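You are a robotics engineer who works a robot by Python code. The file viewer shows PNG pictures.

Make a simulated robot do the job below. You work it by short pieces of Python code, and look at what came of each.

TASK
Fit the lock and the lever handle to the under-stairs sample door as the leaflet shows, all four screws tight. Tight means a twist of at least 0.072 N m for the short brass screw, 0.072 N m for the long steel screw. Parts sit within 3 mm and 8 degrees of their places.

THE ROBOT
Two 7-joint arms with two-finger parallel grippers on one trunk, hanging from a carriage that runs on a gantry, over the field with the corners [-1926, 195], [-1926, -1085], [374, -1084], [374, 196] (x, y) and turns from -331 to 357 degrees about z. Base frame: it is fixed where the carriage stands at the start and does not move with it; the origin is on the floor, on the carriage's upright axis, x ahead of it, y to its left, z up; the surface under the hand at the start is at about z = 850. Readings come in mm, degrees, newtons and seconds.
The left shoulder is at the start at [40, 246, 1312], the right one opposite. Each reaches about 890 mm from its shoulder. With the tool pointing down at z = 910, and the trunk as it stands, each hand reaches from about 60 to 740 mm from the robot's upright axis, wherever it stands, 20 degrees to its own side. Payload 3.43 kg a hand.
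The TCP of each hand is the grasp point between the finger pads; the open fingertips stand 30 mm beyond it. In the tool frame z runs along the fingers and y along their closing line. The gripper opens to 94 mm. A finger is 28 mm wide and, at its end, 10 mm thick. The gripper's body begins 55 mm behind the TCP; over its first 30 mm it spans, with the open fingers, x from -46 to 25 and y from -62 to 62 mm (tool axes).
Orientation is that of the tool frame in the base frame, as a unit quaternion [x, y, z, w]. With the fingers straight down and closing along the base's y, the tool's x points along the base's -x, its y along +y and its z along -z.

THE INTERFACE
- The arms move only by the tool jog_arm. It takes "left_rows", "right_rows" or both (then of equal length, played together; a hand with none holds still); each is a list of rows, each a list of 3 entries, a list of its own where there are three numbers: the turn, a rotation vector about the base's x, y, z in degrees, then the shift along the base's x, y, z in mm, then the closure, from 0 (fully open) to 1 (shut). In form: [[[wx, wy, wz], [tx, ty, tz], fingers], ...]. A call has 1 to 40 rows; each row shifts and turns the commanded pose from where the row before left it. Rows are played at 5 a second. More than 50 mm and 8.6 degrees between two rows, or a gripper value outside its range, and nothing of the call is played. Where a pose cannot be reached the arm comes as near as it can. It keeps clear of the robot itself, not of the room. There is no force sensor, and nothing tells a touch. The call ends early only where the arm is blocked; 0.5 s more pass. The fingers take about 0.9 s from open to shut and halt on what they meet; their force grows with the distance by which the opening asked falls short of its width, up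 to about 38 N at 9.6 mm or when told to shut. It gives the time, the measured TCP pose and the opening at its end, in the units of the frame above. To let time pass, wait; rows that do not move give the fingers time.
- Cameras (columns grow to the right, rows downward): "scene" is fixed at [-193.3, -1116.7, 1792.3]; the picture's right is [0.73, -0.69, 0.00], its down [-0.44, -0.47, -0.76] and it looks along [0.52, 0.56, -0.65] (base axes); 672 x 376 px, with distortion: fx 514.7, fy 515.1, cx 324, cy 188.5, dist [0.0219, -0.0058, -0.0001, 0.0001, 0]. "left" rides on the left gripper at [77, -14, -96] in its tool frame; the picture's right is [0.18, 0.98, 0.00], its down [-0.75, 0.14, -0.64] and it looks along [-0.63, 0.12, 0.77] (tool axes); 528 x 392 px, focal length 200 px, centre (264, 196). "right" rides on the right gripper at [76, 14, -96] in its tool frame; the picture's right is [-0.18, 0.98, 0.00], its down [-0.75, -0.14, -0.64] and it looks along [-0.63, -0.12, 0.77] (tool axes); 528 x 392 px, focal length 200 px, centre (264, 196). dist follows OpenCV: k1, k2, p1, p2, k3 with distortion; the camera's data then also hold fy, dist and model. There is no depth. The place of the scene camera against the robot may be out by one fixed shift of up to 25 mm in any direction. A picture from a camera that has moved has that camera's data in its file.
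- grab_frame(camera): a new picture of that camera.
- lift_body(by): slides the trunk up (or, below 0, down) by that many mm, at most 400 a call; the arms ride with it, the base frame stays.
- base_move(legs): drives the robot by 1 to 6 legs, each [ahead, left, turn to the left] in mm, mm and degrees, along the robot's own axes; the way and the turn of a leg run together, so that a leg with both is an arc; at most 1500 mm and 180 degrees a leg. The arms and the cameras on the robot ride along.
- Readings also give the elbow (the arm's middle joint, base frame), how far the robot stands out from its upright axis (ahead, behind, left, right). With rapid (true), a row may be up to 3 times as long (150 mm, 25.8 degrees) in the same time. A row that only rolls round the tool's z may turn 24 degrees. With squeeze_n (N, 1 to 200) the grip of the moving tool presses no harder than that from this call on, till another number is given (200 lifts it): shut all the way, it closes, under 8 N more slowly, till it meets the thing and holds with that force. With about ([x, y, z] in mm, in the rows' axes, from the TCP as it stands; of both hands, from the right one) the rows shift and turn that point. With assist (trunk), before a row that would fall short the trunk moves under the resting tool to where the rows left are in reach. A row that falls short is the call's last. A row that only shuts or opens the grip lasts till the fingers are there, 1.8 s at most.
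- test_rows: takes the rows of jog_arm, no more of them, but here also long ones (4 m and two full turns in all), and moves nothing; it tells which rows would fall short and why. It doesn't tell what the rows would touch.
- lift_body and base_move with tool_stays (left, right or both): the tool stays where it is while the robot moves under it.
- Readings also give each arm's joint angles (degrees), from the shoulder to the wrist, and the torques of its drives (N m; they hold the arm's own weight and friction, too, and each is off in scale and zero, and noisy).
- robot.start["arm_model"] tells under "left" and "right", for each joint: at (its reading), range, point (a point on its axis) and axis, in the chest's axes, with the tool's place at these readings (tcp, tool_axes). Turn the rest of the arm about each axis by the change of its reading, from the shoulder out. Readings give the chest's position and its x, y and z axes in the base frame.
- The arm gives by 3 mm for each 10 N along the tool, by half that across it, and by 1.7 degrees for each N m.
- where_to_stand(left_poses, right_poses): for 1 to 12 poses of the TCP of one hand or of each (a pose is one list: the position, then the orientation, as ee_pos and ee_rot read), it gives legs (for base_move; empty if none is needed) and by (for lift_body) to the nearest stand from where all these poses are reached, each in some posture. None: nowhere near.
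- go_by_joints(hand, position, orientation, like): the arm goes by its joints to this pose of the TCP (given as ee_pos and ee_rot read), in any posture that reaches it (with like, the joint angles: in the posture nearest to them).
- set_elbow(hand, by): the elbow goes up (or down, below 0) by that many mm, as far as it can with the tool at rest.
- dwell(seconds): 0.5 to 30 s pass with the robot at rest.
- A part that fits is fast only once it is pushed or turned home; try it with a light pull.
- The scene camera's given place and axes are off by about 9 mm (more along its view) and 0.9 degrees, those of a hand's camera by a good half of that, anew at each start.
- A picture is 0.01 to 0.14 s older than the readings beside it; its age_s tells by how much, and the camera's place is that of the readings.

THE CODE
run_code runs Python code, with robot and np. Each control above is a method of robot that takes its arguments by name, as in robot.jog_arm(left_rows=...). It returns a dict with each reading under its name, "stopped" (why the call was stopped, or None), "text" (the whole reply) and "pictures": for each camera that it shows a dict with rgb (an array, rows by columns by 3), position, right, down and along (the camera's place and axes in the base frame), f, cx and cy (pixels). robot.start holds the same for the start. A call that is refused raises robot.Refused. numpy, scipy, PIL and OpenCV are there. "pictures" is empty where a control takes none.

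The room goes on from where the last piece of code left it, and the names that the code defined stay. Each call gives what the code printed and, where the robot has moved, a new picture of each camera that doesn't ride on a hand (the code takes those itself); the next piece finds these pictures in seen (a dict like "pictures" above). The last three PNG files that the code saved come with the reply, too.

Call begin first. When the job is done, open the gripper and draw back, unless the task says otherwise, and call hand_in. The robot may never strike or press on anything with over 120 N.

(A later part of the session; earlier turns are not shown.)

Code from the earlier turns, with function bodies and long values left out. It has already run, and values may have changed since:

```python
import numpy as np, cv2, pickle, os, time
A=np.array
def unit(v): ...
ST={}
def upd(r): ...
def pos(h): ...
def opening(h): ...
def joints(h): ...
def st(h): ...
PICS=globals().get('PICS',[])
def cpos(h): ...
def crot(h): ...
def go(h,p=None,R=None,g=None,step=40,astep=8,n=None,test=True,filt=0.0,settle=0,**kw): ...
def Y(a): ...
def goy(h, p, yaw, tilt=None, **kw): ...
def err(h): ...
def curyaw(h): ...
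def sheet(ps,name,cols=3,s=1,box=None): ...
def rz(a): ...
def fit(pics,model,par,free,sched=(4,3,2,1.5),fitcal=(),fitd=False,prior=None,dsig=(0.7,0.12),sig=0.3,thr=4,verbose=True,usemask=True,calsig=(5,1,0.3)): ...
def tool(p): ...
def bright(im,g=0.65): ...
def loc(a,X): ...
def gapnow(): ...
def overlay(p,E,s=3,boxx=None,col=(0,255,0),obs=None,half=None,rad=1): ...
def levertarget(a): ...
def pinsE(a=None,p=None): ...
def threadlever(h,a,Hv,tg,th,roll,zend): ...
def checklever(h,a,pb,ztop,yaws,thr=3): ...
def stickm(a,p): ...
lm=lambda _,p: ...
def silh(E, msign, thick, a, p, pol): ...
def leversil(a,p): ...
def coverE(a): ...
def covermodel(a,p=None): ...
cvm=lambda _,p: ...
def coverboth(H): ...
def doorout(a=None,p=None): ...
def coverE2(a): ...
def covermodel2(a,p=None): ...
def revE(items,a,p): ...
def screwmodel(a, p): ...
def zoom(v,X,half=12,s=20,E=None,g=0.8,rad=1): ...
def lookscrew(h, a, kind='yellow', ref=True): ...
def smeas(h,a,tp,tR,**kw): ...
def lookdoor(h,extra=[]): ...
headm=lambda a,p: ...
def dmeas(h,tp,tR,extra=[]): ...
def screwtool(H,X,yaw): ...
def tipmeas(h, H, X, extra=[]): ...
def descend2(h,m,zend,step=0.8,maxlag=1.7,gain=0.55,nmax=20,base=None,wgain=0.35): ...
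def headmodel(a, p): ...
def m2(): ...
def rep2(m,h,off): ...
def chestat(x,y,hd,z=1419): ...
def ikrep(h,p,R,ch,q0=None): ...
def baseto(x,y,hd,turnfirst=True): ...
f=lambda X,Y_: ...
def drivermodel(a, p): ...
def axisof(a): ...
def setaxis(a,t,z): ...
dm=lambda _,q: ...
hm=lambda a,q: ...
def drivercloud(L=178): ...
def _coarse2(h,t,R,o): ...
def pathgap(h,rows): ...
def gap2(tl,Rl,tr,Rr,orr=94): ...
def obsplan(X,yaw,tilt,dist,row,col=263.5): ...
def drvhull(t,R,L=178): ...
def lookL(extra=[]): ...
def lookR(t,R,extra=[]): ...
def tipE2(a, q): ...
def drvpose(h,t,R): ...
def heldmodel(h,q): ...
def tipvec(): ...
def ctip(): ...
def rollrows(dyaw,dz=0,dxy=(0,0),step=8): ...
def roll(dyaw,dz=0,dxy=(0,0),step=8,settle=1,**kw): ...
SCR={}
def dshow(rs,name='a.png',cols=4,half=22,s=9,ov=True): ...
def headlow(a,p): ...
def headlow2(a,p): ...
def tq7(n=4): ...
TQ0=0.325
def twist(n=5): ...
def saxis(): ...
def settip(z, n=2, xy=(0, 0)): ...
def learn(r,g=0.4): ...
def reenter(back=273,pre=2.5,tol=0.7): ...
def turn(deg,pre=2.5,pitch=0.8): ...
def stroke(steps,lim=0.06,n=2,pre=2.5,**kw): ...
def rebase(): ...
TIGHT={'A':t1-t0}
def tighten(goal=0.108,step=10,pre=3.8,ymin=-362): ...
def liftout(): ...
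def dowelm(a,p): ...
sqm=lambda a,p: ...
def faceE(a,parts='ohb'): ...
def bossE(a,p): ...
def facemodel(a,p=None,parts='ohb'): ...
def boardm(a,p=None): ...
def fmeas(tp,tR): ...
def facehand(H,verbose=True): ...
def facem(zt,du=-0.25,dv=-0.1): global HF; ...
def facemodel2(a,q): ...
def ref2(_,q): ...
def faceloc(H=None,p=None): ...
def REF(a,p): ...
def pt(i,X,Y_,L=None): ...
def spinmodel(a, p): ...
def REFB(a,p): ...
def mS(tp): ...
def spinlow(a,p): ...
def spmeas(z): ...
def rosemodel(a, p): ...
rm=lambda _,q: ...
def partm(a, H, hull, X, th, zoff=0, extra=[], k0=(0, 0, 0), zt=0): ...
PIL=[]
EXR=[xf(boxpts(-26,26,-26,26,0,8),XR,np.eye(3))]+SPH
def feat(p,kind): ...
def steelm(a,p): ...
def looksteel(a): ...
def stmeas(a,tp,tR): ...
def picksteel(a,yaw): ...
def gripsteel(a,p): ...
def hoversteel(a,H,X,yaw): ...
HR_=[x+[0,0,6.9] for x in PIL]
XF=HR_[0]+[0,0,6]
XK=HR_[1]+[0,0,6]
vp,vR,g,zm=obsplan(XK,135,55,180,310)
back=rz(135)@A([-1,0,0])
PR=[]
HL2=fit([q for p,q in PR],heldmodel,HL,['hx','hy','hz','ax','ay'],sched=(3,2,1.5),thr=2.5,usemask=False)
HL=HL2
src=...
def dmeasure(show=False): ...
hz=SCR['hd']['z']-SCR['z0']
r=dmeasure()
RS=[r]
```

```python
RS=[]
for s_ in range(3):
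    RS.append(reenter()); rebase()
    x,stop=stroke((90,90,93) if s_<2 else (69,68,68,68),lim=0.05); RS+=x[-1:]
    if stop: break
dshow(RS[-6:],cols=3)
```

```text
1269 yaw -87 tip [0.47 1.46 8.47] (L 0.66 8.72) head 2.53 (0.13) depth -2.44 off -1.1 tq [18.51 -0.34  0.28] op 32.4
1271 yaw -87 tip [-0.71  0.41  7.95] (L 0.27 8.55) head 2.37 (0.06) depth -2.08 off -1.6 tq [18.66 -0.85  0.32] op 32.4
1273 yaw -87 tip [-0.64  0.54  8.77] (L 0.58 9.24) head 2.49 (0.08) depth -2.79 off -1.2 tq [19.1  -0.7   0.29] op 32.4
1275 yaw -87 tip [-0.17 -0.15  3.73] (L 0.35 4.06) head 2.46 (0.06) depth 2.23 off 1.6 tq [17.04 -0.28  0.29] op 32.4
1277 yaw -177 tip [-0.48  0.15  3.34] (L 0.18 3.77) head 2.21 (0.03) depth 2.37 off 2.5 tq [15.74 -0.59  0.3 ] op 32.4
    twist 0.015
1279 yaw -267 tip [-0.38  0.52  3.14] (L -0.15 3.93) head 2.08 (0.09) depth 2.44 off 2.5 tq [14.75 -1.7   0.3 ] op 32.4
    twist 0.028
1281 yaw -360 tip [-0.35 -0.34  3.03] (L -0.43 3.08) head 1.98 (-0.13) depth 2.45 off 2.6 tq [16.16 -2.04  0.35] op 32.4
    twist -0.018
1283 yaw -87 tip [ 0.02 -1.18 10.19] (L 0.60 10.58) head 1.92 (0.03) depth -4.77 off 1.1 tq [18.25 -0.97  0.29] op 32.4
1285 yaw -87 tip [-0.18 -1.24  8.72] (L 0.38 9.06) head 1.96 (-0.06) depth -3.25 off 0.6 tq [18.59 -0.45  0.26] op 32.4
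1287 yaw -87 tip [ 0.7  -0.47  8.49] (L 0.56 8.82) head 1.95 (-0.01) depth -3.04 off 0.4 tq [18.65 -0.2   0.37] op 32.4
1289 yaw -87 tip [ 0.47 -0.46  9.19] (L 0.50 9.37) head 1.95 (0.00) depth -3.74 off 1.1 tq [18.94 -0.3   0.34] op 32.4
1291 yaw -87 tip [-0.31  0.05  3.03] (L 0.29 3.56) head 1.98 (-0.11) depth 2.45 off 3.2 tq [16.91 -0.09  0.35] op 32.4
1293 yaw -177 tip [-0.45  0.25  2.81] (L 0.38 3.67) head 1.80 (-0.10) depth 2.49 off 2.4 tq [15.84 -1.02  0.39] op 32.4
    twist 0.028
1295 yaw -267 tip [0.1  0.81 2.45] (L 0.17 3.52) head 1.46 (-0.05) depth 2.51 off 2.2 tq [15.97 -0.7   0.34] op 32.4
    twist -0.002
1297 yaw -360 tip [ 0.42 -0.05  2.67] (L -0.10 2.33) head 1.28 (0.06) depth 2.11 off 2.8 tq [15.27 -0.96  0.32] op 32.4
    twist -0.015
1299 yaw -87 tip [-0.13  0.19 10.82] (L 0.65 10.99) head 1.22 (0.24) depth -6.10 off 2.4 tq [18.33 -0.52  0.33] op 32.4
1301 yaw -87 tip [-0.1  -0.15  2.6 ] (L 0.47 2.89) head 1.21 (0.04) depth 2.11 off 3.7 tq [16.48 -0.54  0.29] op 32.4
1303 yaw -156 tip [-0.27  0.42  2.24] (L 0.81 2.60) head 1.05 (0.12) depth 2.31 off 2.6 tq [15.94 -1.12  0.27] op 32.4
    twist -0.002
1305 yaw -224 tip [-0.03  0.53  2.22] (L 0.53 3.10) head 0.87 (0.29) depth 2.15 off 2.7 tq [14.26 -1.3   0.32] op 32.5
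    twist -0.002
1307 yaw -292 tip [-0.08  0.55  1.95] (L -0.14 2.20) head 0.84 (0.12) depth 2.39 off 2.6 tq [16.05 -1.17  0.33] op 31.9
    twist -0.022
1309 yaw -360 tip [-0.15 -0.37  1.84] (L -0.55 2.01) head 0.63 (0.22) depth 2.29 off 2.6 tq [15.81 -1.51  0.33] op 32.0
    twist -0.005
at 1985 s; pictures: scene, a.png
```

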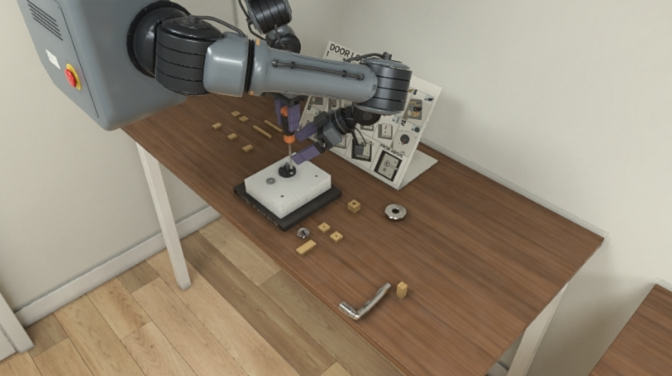

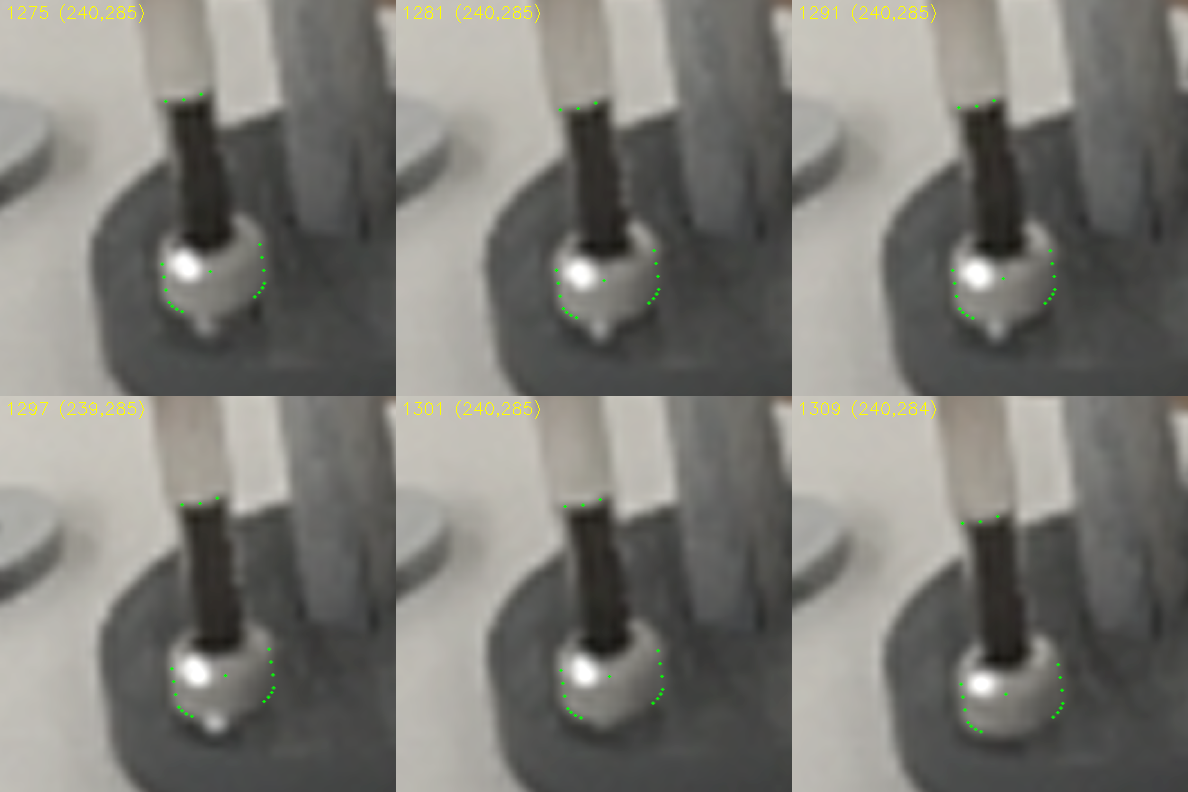

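```python
import inspect
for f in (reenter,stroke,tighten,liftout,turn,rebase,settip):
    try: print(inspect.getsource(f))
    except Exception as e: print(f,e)
print(SCR.keys(), curyaw('left'), pos('left'), opening('left'))
```

```text
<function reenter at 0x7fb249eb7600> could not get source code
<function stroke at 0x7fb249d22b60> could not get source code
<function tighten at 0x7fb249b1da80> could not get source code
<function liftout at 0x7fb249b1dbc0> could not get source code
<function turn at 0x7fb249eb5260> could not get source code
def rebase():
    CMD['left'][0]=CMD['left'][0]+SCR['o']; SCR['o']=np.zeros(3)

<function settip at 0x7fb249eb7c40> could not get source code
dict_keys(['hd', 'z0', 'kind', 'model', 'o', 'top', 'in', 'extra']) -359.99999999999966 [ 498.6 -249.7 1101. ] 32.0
at 1985 s; pictures: none, as the robot has not moved
```

```python
import glob,re,os
fs=sorted(glob.glob('lib*.py'),key=lambda s:int(re.findall(r'\d+',s)[0]))
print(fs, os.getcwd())
def src(name):
    out=None
    for f in fs:
        t=open(f).read()
        for m in re.finditer(r'^def '+name+r'\(.*?(?=^\S|\Z)',t,flags=re.S|re.M):
            out=(f,m.group(0))
    return out
for n in 'reenter stroke tighten liftout turn settip roll twist learn dmeasure dshow'.split():
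    s=src(n); print('#',s[0] if s else n); print(s[1] if s else None)
```

```text
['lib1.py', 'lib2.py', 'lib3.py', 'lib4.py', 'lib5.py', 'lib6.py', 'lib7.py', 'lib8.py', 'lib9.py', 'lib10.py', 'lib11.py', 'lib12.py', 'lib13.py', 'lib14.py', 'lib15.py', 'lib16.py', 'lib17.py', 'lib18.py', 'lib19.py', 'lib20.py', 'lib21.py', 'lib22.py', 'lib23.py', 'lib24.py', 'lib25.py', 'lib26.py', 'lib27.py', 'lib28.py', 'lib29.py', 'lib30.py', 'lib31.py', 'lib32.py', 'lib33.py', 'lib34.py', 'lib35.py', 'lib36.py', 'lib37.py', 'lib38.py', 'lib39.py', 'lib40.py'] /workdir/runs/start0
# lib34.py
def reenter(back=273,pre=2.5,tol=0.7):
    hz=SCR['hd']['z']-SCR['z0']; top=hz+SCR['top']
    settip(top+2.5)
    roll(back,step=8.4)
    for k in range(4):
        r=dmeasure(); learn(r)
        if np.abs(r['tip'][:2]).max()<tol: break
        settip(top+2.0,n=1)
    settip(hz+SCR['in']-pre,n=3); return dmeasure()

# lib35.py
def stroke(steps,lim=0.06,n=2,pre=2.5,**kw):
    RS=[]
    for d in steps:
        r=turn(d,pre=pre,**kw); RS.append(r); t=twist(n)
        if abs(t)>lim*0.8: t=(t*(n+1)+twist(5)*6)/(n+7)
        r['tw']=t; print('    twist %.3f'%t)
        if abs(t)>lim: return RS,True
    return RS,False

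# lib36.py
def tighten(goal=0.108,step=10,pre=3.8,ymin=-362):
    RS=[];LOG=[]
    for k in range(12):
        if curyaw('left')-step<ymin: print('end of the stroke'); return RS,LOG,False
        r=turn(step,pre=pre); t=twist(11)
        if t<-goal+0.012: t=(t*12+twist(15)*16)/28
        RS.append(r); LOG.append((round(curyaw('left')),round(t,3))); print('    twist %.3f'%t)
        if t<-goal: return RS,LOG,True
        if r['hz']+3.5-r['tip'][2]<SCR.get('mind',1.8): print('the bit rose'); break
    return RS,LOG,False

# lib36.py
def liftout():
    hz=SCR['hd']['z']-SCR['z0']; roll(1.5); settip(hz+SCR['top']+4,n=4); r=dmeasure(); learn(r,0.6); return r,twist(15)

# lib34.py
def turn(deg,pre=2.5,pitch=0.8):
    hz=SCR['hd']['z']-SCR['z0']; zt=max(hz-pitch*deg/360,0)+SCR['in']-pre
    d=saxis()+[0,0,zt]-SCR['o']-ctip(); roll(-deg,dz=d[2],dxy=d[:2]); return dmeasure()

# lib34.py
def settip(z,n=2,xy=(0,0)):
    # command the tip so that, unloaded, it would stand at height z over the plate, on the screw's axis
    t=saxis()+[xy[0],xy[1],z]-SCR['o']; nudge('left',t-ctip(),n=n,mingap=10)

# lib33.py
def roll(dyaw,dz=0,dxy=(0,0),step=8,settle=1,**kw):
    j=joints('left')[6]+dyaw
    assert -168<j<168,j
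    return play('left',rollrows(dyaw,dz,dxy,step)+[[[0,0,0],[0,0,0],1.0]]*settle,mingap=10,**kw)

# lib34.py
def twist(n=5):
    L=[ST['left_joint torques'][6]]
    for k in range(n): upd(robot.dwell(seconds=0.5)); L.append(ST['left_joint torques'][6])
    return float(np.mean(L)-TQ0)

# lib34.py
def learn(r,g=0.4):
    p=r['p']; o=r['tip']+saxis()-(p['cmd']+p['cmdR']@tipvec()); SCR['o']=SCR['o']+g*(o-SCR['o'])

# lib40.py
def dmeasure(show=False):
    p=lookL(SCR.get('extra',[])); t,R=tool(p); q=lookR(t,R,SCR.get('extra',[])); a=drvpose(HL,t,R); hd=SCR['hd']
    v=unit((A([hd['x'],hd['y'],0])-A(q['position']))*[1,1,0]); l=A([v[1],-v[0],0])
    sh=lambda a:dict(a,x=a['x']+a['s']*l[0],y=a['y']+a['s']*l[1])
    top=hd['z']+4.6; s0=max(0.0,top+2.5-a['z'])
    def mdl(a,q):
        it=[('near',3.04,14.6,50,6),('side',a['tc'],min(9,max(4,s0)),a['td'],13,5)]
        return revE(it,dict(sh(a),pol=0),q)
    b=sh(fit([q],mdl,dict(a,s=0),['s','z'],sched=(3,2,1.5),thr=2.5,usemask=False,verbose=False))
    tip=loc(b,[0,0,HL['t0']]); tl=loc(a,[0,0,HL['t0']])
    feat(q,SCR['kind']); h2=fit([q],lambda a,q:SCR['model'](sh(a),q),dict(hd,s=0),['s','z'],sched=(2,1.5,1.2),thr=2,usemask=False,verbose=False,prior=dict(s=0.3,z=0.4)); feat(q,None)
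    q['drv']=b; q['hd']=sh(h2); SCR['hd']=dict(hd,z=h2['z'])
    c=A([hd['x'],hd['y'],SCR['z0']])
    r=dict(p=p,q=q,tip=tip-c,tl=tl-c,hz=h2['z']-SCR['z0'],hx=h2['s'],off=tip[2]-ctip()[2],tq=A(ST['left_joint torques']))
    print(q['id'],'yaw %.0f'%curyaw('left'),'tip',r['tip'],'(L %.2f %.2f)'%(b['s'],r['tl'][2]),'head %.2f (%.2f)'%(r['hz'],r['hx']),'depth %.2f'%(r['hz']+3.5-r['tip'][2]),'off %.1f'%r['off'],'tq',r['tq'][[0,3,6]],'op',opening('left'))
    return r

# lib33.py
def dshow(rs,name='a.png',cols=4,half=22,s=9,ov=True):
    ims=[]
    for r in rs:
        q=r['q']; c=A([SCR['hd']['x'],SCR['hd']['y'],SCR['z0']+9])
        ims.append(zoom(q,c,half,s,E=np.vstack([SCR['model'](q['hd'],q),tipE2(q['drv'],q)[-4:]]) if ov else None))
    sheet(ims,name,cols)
at 1985 s; pictures: none, as the robot has not moved
```

```python
r=reenter(); rebase()
RS,stop=stroke((33,30,30,30,30,30,30,30,30),lim=0.04,n=3)
print(stop); dshow(RS[-4:])
```

```text
1311 yaw -87 tip [0.69 1.43 8.11] (L 0.50 8.51) head 0.69 (0.29) depth -3.92 off 0.4 tq [18.81 -0.71  0.26] op 32.0
1313 yaw -87 tip [-0.16  0.78  8.04] (L 0.52 8.37) head 0.58 (0.17) depth -3.96 off 1.0 tq [18.17 -1.09  0.37] op 32.0
1315 yaw -87 tip [ 0.61 -0.1   7.78] (L 0.46 7.83) head 0.58 (0.21) depth -3.69 off 1.0 tq [18.5  -0.36  0.33] op 32.0
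1317 yaw -87 tip [-0.23 -0.54  1.97] (L 0.19 2.29) head 0.64 (-0.01) depth 2.17 off 3.4 tq [17.21 -0.26  0.37] op 32.0
1319 yaw -120 tip [-0.12  0.    1.83] (L 0.75 2.29) head 0.63 (-0.04) depth 2.30 off 2.7 tq [16.55 -0.37  0.27] op 32.0
    twist -0.000
1321 yaw -150 tip [-0.21  0.23  1.72] (L 0.90 2.01) head 0.54 (0.11) depth 2.32 off 2.6 tq [16.58 -1.11  0.33] op 32.0
    twist 0.010
1323 yaw -180 tip [-0.65  0.09  1.47] (L 0.22 2.18) head 0.41 (0.21) depth 2.45 off 2.4 tq [15.19 -1.69  0.3 ] op 32.0
    twist 0.003
1325 yaw -210 tip [0.07 0.24 1.7 ] (L 0.76 3.01) head 0.30 (0.27) depth 2.10 off 2.7 tq [15.56 -0.9   0.3 ] op 32.0
    twist -0.013
1327 yaw -240 tip [-0.55  0.77  1.24] (L 0.20 1.81) head 0.32 (0.17) depth 2.59 off 2.4 tq [16.41 -0.65  0.34] op 32.0
    twist -0.005
1329 yaw -270 tip [0.23 1.25 1.23] (L 0.57 2.06) head 0.36 (0.03) depth 2.63 off 2.4 tq [14.51 -0.7   0.28] op 32.0
    twist -0.005
1331 yaw -300 tip [-0.15  0.53  1.37] (L -0.34 1.58) head 0.13 (0.15) depth 2.26 off 2.5 tq [14.74 -0.86  0.33] op 32.0
    twist -0.015
1333 yaw -330 tip [0.19 0.25 1.4 ] (L -0.47 1.26) head 0.20 (0.08) depth 2.29 off 2.7 tq [14.   -0.81  0.27] op 32.0
    twist -0.023
1335 yaw -360 tip [ 0.14 -0.03  1.36] (L -0.27 1.29) head 0.14 (0.02) depth 2.28 off 2.6 tq [14.88 -0.96  0.32] op 32.0
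    twist 0.005
False
at 2020 s; pictures: scene, a.png
```

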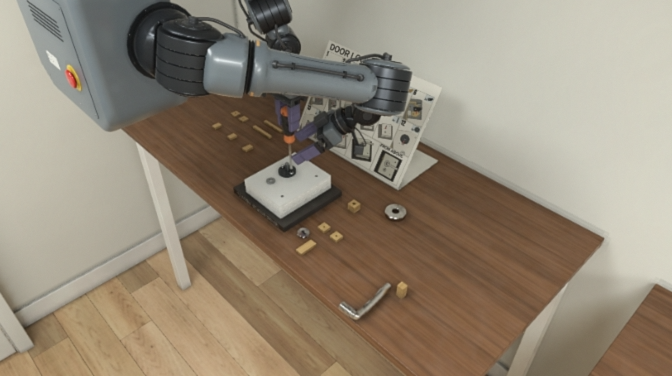

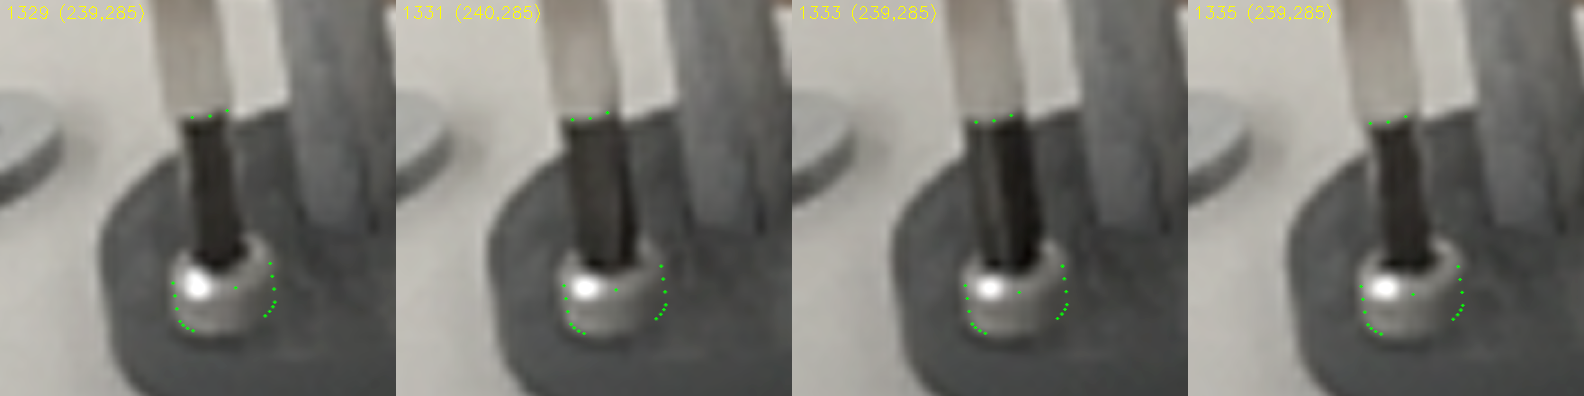

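```python
r=reenter(); rebase()
RS,stop=stroke((23,20,20,20,20,20,20,20,20,20,20,20,20),lim=0.045,n=3)
print(stop); dshow(RS[-4:])
```

```text
1337 yaw -87 tip [-0.81  0.48  7.5 ] (L 0.51 7.63) head -0.04 (0.28) depth -4.04 off 0.3 tq [18.4  -1.09  0.34] op 32.0
1339 yaw -87 tip [0.21 0.08 7.05] (L 0.43 7.09) head 0.12 (0.18) depth -3.43 off 0.4 tq [18.26 -0.7   0.33] op 32.0
1341 yaw -87 tip [-0.17 -0.3   1.32] (L 0.06 1.71) head 0.14 (-0.05) depth 2.32 off 2.8 tq [16.82 -0.63  0.31] op 32.0
1343 yaw -110 tip [0.16 0.13 1.29] (L 0.73 1.70) head 0.01 (0.12) depth 2.21 off 2.6 tq [16.73 -1.08  0.3 ] op 32.0
    twist 0.005
1345 yaw -130 tip [-0.04  0.29  1.05] (L 0.81 1.66) head -0.19 (0.37) depth 2.27 off 2.4 tq [15.72 -0.64  0.29] op 32.0
    twist -0.010
1347 yaw -150 tip [-0.09  0.25  1.07] (L 0.91 1.31) head -0.30 (0.34) depth 2.13 off 2.5 tq [16.7  -0.86  0.29] op 32.0
    twist 0.013
1349 yaw -170 tip [-0.31  0.37  0.95] (L 0.76 1.09) head -0.16 (0.18) depth 2.39 off 2.4 tq [16.5  -1.62  0.3 ] op 32.0
    twist 0.005
1351 yaw -190 tip [-0.78 -0.22  0.88] (L 0.09 1.88) head -0.16 (0.10) depth 2.46 off 2.3 tq [15.48 -0.81  0.32] op 32.0
    twist -0.005
1353 yaw -210 tip [-0.23  0.44  0.82] (L 0.90 2.19) head -0.14 (0.20) depth 2.54 off 2.2 tq [16.12 -2.17  0.33] op 32.0
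    twist 0.000
1355 yaw -230 tip [-0.41  0.66  0.7 ] (L 0.34 1.35) head -0.24 (0.31) depth 2.56 off 2.1 tq [16.35 -1.73  0.29] op 32.0
    twist -0.030
1357 yaw -250 tip [-0.35  0.57  0.79] (L -0.32 2.15) head -0.16 (0.29) depth 2.55 off 2.2 tq [15.85 -1.64  0.27] op 32.0
    twist -0.030
1359 yaw -270 tip [-0.64  0.54  0.7 ] (L -0.43 1.21) head -0.13 (0.17) depth 2.67 off 2.1 tq [16.09 -1.62  0.2 ] op 32.0
    twist -0.039
1361 yaw -290 tip [-0.17  0.63  0.81] (L -0.30 1.32) head -0.16 (0.26) depth 2.52 off 2.2 tq [15.63 -1.04  0.22] op 32.0
    twist -0.013
1363 yaw -310 tip [-0.05  0.29  0.81] (L -0.55 1.01) head -0.21 (0.20) depth 2.47 off 2.2 tq [16.88 -1.34  0.24] op 32.0
    twist -0.029
1365 yaw -330 tip [0.1  0.08 0.93] (L -0.68 0.93) head -0.25 (0.17) depth 2.32 off 2.3 tq [15.46 -0.9   0.18] op 32.0
    twist -0.035
1367 yaw -350 tip [ 0.24 -0.16  1.04] (L -0.56 0.79) head -0.21 (0.16) depth 2.25 off 2.4 tq [15.12 -0.68  0.3 ] op 32.0
    twist -0.033
False
at 2076 s; pictures: scene, a.png
```

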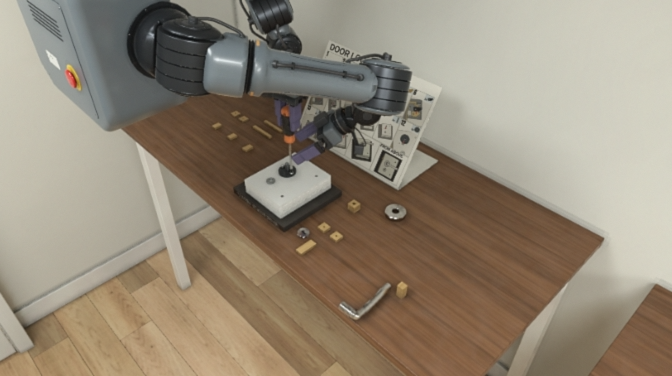

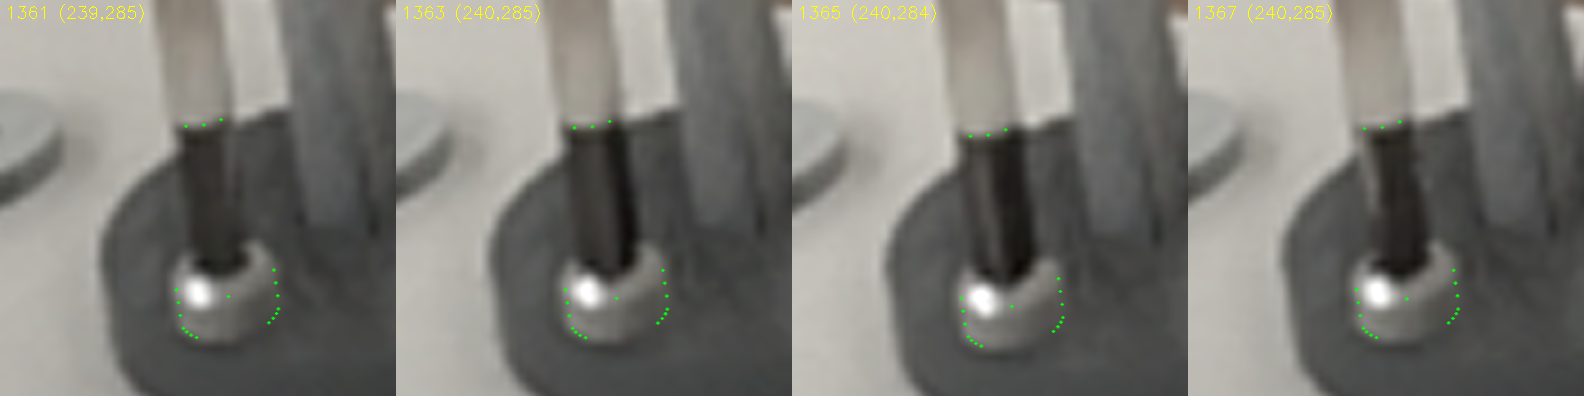

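```python
print('rest twist before',twist(11))
r=reenter(); rebase(); print('in',twist(9))
RS,stop=stroke((13,)+(15,)*12,lim=0.06,n=7,pre=3.0)
print(stop); dshow(RS[-4:])
```

```text
rest twist before -0.015833333333333366
1369 yaw -77 tip [0.41 0.12 6.59] (L 0.34 6.74) head -0.22 (0.04) depth -3.31 off -0.3 tq [18.48 -0.89  0.34] op 31.7
1371 yaw -77 tip [ 0.32 -0.13  1.1 ] (L 0.40 1.31) head -0.18 (0.21) depth 2.23 off 2.6 tq [17.27 -0.45  0.38] op 31.7
in 0.010999999999999954
1373 yaw -90 tip [ 0.11 -0.42  1.16] (L 0.30 1.26) head -0.31 (0.34) depth 2.02 off 3.1 tq [15.97 -0.15  0.12] op 31.7
    twist -0.131
True
at 2102 s; pictures: scene, a.png
```

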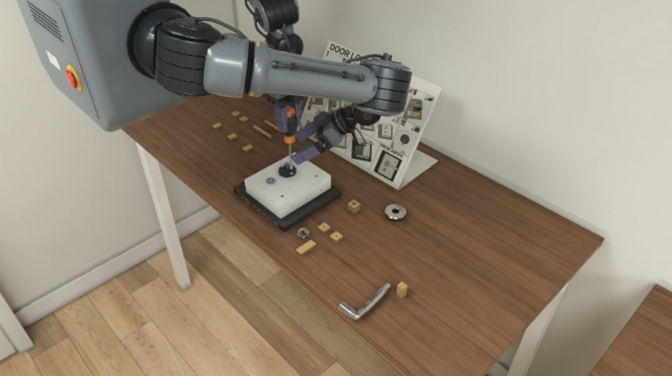

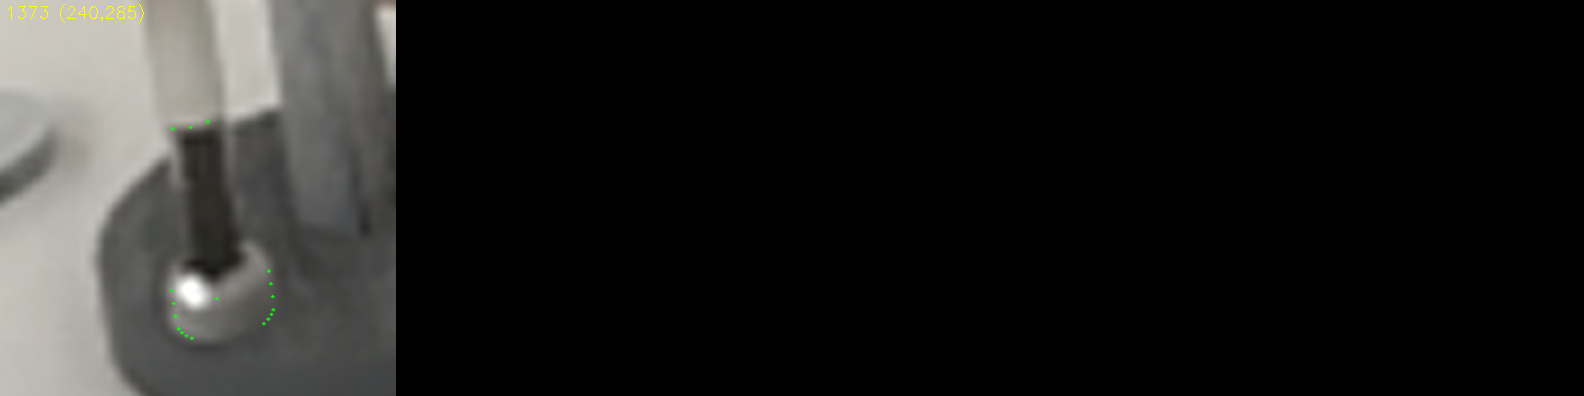

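```python
print(twist(15),twist(15)); r=dmeasure(); print(ST['left_joint torques'], joints('left'), opening('left'))
ids=[1363,1365,1367,1369,1371,1373,r['q']['id']]
c=A([SCR['hd']['x'],SCR['hd']['y'],SCR['z0']+6])
sheet([zoom(PICS[i],c,14,11) for i in ids],'a.png',4)
sheet([bright(PICS[i-1]['rgb']) if False else PICS[i-1]['rgb'] for i in (1335,1367,1371,1373)],'b.png',2)
```

```text
-0.06375000000000003 -0.07874999999999999
1375 yaw -90 tip [ 0.12 -0.4   1.11] (L 0.46 1.25) head -0.47 (0.38) depth 1.91 off 3.0 tq [15.66 -0.02  0.19] op 31.7
[15.66, 0.46, 8.5, -0.02, -0.04, -0.13, 0.19] [ 102.    -8.4 -109.3   98.3  -67.3    8.7  105.8] 31.7
at 2118 s; pictures: scene, a.png, b.png
```

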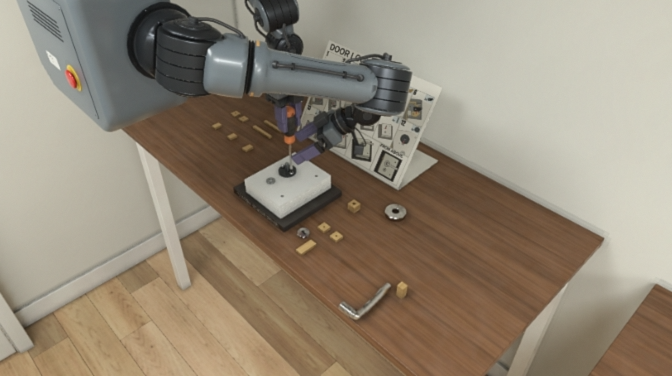

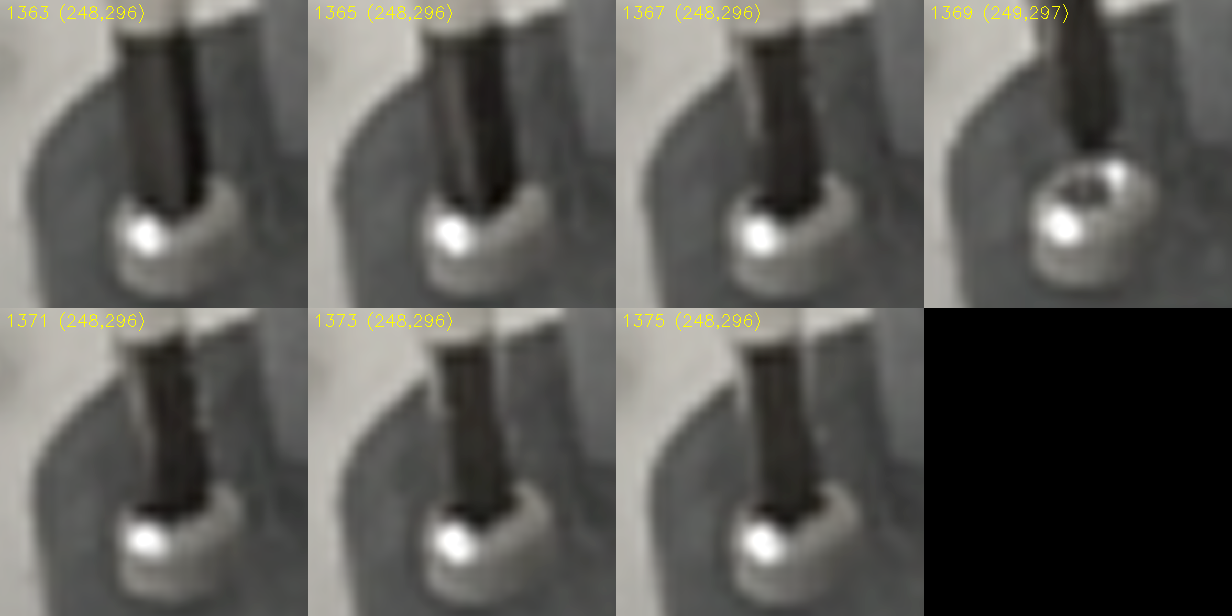

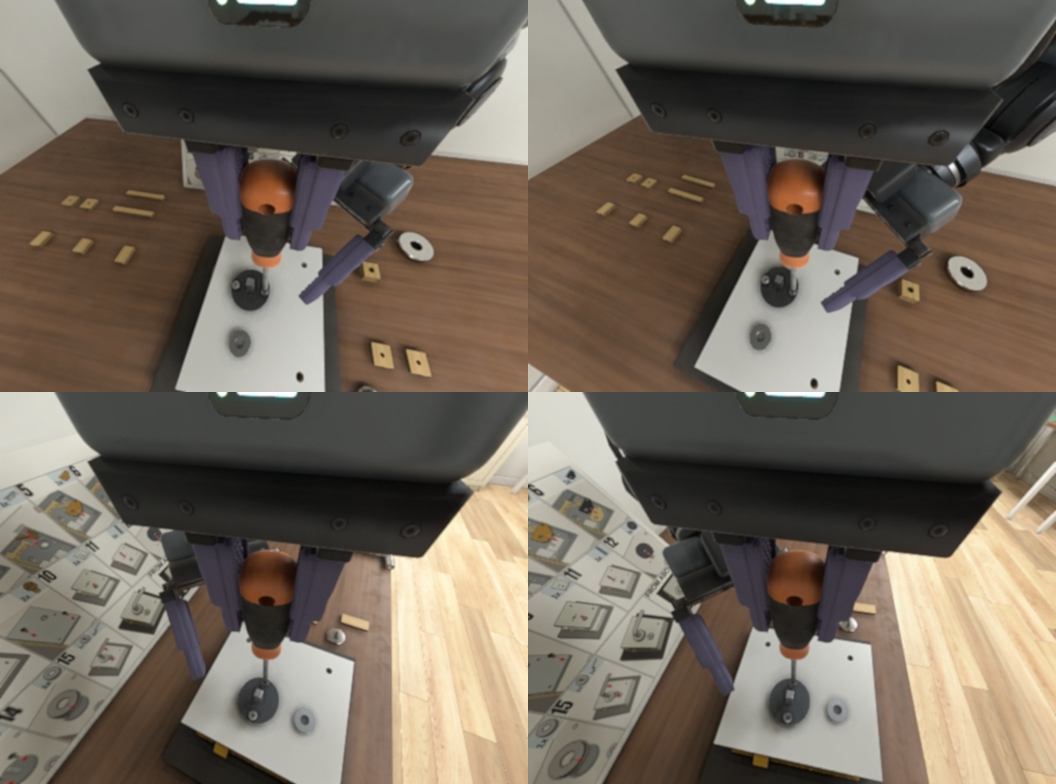

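```python
print(TIGHT)
def tseries(n):
    L=[ST['left_joint torques'][6]-TQ0]
    for k in range(n): upd(robot.dwell(seconds=0.5)); L.append(ST['left_joint torques'][6]-TQ0)
    return np.round(L,2)
print('before',tseries(7))
roll(-3); s=tseries(15); print(s, s[:8].mean(), s[8:].mean()); r=dmeasure()
```

```text
{'A': -0.10619047619047614, 'B': -0.128625}
before [-0.14 -0.14 -0.08 -0.11 -0.11 -0.03 -0.06 -0.04]
[-0.2  -0.12 -0.08 -0.1  -0.11 -0.09 -0.04 -0.14 -0.12 -0.08 -0.12 -0.16 -0.06 -0.06 -0.04 -0.05] -0.11 -0.08625000000000001
1377 yaw -93 tip [-0.06 -0.6   1.05] (L 0.35 1.28) head -0.35 (0.31) depth 2.10 off 2.9 tq [15.7  -0.17  0.27] op 31.7
at 2130 s; pictures: scene
```

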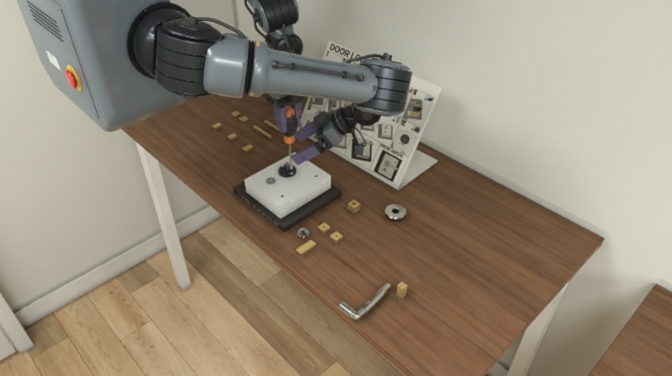

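```python
r,t0=liftout(); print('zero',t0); TIGHT['rear']=-0.10; ENDYAW={'rear':-93}
dshow([r],cols=1)
settip(40,n=4); rebase()
print(pos('left'),pos('right'),ctip(),HR_,XF,PIL)
for n in 'saxis ctip lookL lookR obsplan headlow2 tipvec drvpose'.split():
    s=src(n); print('#',s[0] if s else n); print(s[1] if s else None)
```

```text
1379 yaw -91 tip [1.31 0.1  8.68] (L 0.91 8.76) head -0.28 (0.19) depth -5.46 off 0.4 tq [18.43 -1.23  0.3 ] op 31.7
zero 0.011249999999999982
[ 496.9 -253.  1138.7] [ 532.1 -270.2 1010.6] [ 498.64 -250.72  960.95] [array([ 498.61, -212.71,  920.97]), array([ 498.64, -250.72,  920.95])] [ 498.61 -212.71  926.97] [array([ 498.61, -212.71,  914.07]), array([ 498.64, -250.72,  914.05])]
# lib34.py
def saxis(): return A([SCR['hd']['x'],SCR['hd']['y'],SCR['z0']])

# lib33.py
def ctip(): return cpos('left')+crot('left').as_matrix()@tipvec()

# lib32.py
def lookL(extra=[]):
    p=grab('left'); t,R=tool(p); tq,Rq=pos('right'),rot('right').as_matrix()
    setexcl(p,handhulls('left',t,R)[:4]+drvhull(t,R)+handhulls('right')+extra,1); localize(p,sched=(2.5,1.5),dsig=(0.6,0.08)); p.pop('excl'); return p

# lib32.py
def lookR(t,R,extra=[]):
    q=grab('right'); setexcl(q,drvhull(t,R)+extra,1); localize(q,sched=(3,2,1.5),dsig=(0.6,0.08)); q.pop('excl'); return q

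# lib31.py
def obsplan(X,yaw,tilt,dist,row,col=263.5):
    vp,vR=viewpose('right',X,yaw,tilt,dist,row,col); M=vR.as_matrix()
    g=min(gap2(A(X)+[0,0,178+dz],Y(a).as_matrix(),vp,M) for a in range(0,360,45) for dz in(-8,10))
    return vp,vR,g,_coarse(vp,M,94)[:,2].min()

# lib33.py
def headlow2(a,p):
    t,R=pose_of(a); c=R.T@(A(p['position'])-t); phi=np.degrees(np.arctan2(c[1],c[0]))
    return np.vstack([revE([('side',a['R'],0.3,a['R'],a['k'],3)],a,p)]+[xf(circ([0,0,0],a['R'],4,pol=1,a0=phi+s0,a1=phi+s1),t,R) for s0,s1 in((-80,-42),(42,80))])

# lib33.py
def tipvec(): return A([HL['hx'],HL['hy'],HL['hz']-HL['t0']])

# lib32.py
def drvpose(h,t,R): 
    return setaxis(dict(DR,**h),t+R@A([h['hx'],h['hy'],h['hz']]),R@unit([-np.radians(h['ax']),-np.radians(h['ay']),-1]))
at 2140 s; pictures: scene, a.png
```

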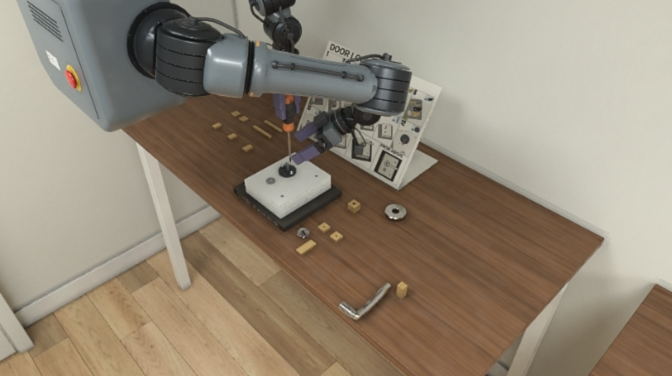

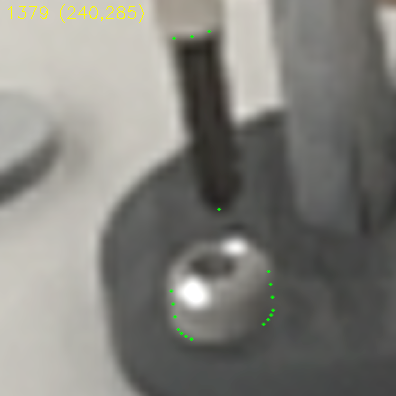

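```python
SCR_REAR=dict(SCR)
SCR.update(hd=dict(x=HR_[0][0],y=HR_[0][1],z=HR_[0][2]+3.0,th=0,R=4.25,k=3,pol=1),z0=HR_[0][2],o=np.zeros(3))
go('left',cpos('left')+[0,38,0],crot('left'),1.0,step=8)
settip(40,n=2)
vp,vR,g,zmin=obsplan(XF,135,55,180,310); print(vp,g,zmin,pos('right'))
go('right',vp,vR,0.0,step=8)
roll(36)
settip(16,n=5)
r=dmeasure(); dshow([r],cols=1,half=26); print(gapnow())
```

```text
[ 532.64 -233.76 1011.8 ] 24.35040148746031 968.8097099527282 [ 532.  -270.2 1010.6]
1381 yaw -55 tip [-0.36 -0.01 16.83] (L 0.82 16.65) head 2.62 (0.20) depth -10.71 off 0.8 tq [18.52 -1.05  0.35] op 31.7
33.78363871036208
at 2147 s; pictures: scene, a.png
```

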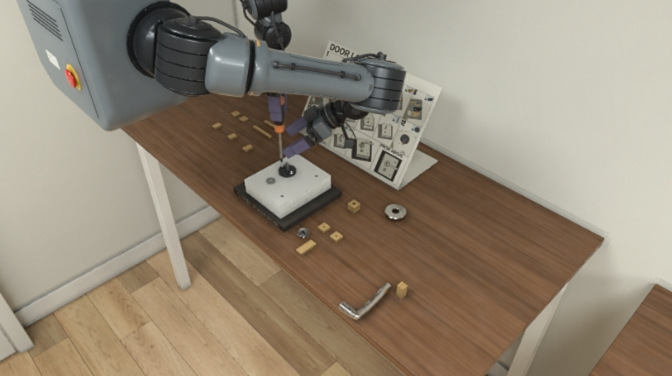

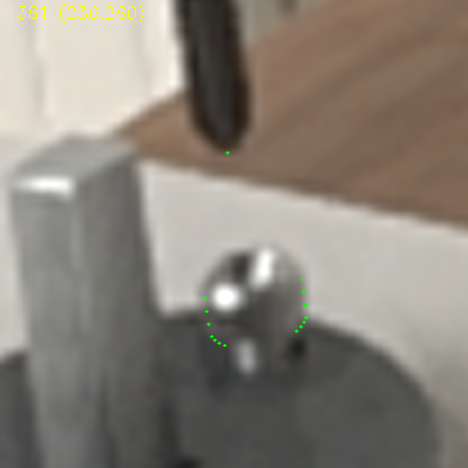

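```python
learn(r,0.6); RS=[r]
for z in (12,10.5,10.5):
    settip(z,n=2); r=dmeasure(); learn(r); RS.append(r)
dshow(RS,half=18,s=11); 
c=A([SCR['hd']['x'],SCR['hd']['y'],SCR['z0']+6])
sheet([zoom(RS[-1]['q'],c,16,14),zoom(RS[-1]['p'],c,16,14)],'b.png',2)
```

```text
1383 yaw -55 tip [-0.68 -0.1  12.31] (L 0.87 12.06) head 2.58 (0.06) depth -6.23 off 0.8 tq [18.76 -0.6   0.33] op 31.7
1385 yaw -55 tip [ 0.08  0.65 12.  ] (L 0.78 11.85) head 2.62 (0.15) depth -5.88 off 2.1 tq [18.33 -0.87  0.34] op 31.7
1387 yaw -55 tip [0.54 0.07 9.67] (L 0.78 9.45) head 2.61 (0.11) depth -3.56 off 0.4 tq [18.97 -0.08  0.38] op 31.7
at 2149 s; pictures: scene, a.png, b.png
```

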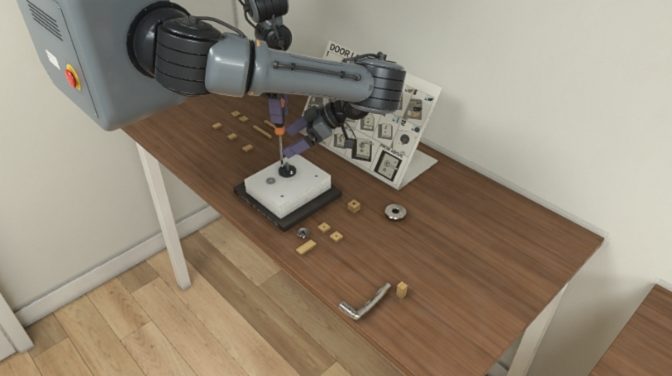

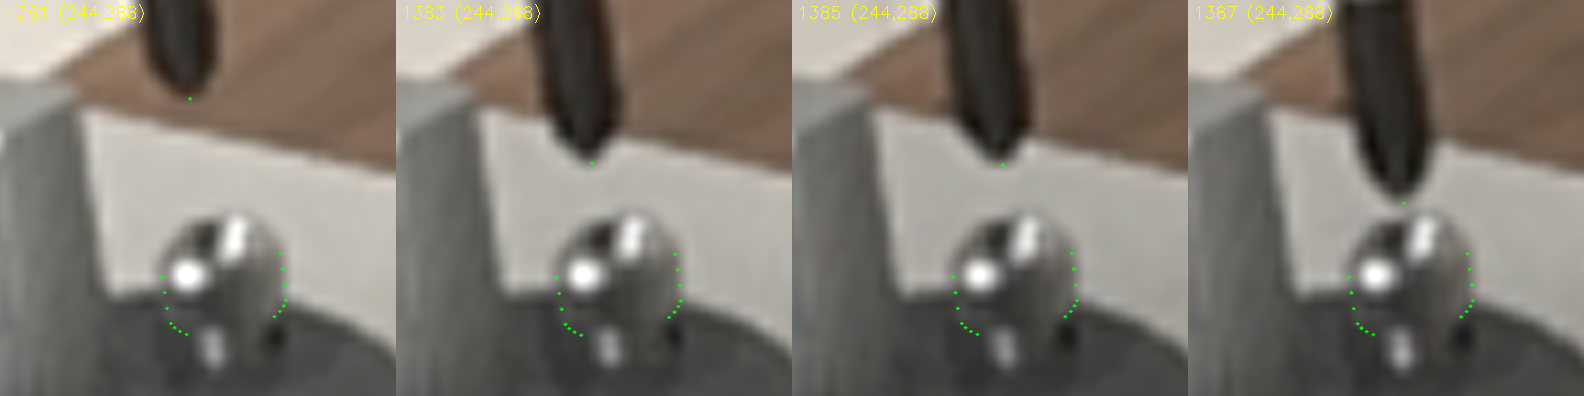

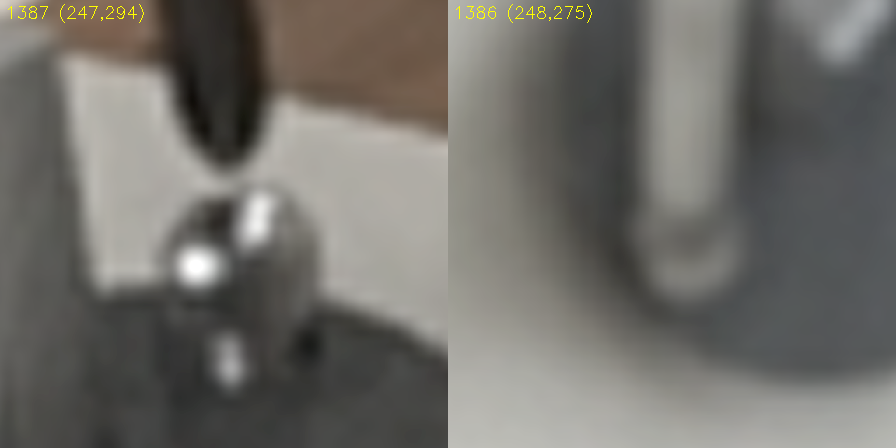

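```python
hz=SCR['hd']['z']-SCR['z0']
settip(hz+SCR['in']-1,n=4); RS=[dmeasure()]
for d in (20,20,25,25): RS.append(turn(d,pre=2.0))
dshow(RS,cols=5,half=18,s=10)
```

```text
1389 yaw -55 tip [ 0.85 -0.69  5.53] (L 0.77 5.35) head 2.62 (-0.06) depth 0.59 off 3.7 tq [16.22  0.1   0.39] op 31.7
time: 2150.9
left_ee_pos: [497.4, -215.6, 1105.7]
left_ee_rot: [0.618, 0.786, 0.001, 0.002]
left_opening: 31.7
left_joint angles: [103.5, -2.7, -110.7, 105.4, -66.0, 7.3, 121.1]
left_joint torques: [15.05, -1.2, 8.04, 0.12, 0.1, -0.1, 0.32]
left_elbow: [519.9, 46.7, 1479.3]
right_ee_pos: [532.6, -233.0, 1012.3]
right_ee_rot: [0.821, -0.338, -0.426, -0.173]
right_opening: 94.0
right_joint angles: [72.0, 31.6, -101.8, 81.7, -62.4, 42.6, 5.3]
right_joint torques: [20.34, 0.49, 8.36, 1.29, 0.05, 1.0, 0.06]
right_elbow: [474.3, -548.5, 1312.7]
left joints allow a turn about the tool's z of: [240.0, -50.0]
trunk travel left (down, up): [-727.0, 54.0]
robot x, y, heading: [146.9, -150.5, -0.3]
stands out: [563.0, 94.0, 309.0, 475.0]
chest position: [149.1, -150.5, 1414.0]
chest axes: [[1.0, -0.0033, 0.0005], [0.0033, 1.0, 0.0001], [-0.0005, -0.0001, 1.0]]
Traceback (most recent call last):
  File "code231", line 3, in <module>
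    for d in (20,20,25,25): RS.append(turn(d,pre=2.0))
                                      ~~~~^^^^^^^^^^^
RuntimeError: did not follow: [-2.18 -0.32  7.28] [-0.05 -0.25 -0.85]
at 2151 s; pictures: scene
```

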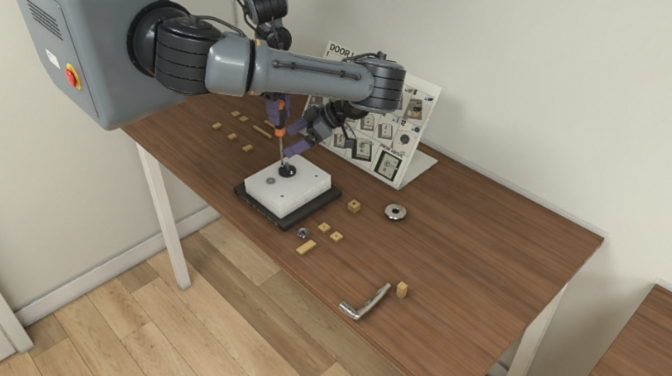

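```python
r=dmeasure(); RS.append(r); print(SCR['o'],err('left')); dshow(RS,cols=5,half=18,s=10); print(src('play')[1])
```

```text
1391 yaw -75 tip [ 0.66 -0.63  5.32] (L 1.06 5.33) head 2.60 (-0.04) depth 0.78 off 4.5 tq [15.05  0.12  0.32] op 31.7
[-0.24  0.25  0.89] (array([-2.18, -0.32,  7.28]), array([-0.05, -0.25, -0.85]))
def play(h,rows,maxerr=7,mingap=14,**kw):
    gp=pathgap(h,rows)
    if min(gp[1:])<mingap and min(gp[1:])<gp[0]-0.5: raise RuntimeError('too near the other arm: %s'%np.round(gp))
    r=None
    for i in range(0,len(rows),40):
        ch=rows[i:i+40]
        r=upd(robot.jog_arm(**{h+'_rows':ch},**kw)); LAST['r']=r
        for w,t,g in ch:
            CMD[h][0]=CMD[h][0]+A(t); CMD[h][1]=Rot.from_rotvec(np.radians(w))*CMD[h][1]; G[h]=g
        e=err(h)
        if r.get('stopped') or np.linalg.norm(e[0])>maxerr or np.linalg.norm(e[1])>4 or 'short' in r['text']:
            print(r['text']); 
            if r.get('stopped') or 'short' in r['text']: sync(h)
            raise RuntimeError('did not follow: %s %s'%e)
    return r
at 2151 s; pictures: a.png
```

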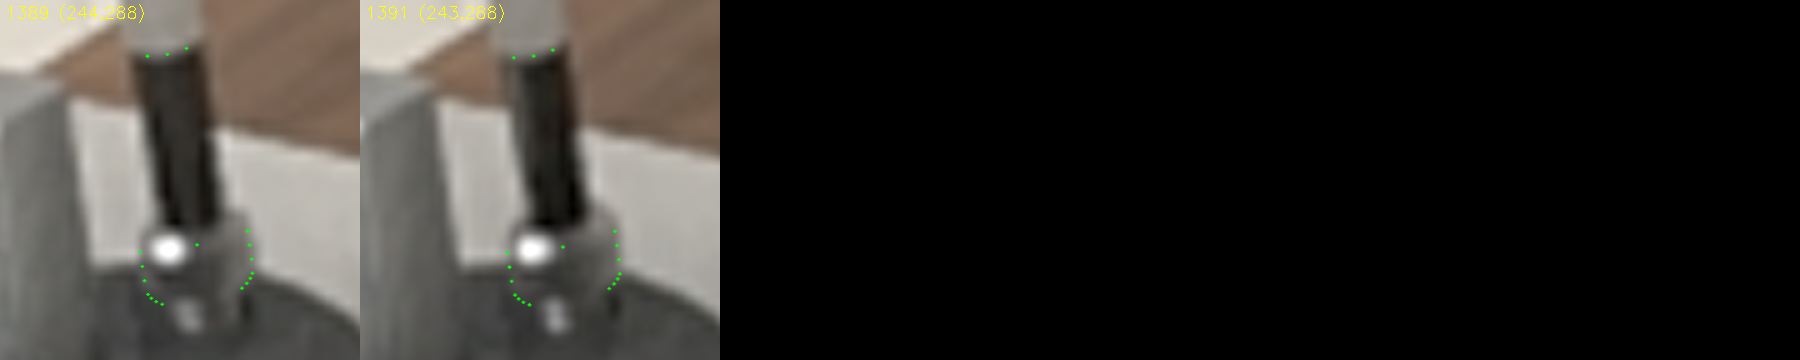

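```python
rebase()
for d in (15,15,20,20,25): RS.append(turn(d,pre=0.8))
dshow(RS[-5:],cols=5,half=18,s=10)
```

```text
1393 yaw -90 tip [ 0.28 -0.72  5.29] (L 1.07 5.48) head 2.63 (0.11) depth 0.84 off 2.4 tq [15.88 -0.18  0.31] op 31.7
1395 yaw -105 tip [ 0.34 -0.21  5.31] (L 1.56 5.51) head 2.63 (0.02) depth 0.82 off 2.4 tq [16.07 -0.64  0.3 ] op 31.7
1397 yaw -125 tip [0.05 0.12 4.14] (L 1.77 4.62) head 2.75 (0.01) depth 2.11 off 1.3 tq [16.49 -0.53  0.33] op 31.7
1399 yaw -145 tip [-0.02  0.22  3.99] (L 1.88 4.27) head 2.66 (-0.09) depth 2.17 off 1.0 tq [16.05 -0.73  0.3 ] op 32.0
1401 yaw -170 tip [-0.42  0.5   3.79] (L 1.41 4.88) head 2.60 (0.11) depth 2.31 off 0.9 tq [16.3  -1.33  0.31] op 32.0
at 2156 s; pictures: scene, a.png
```

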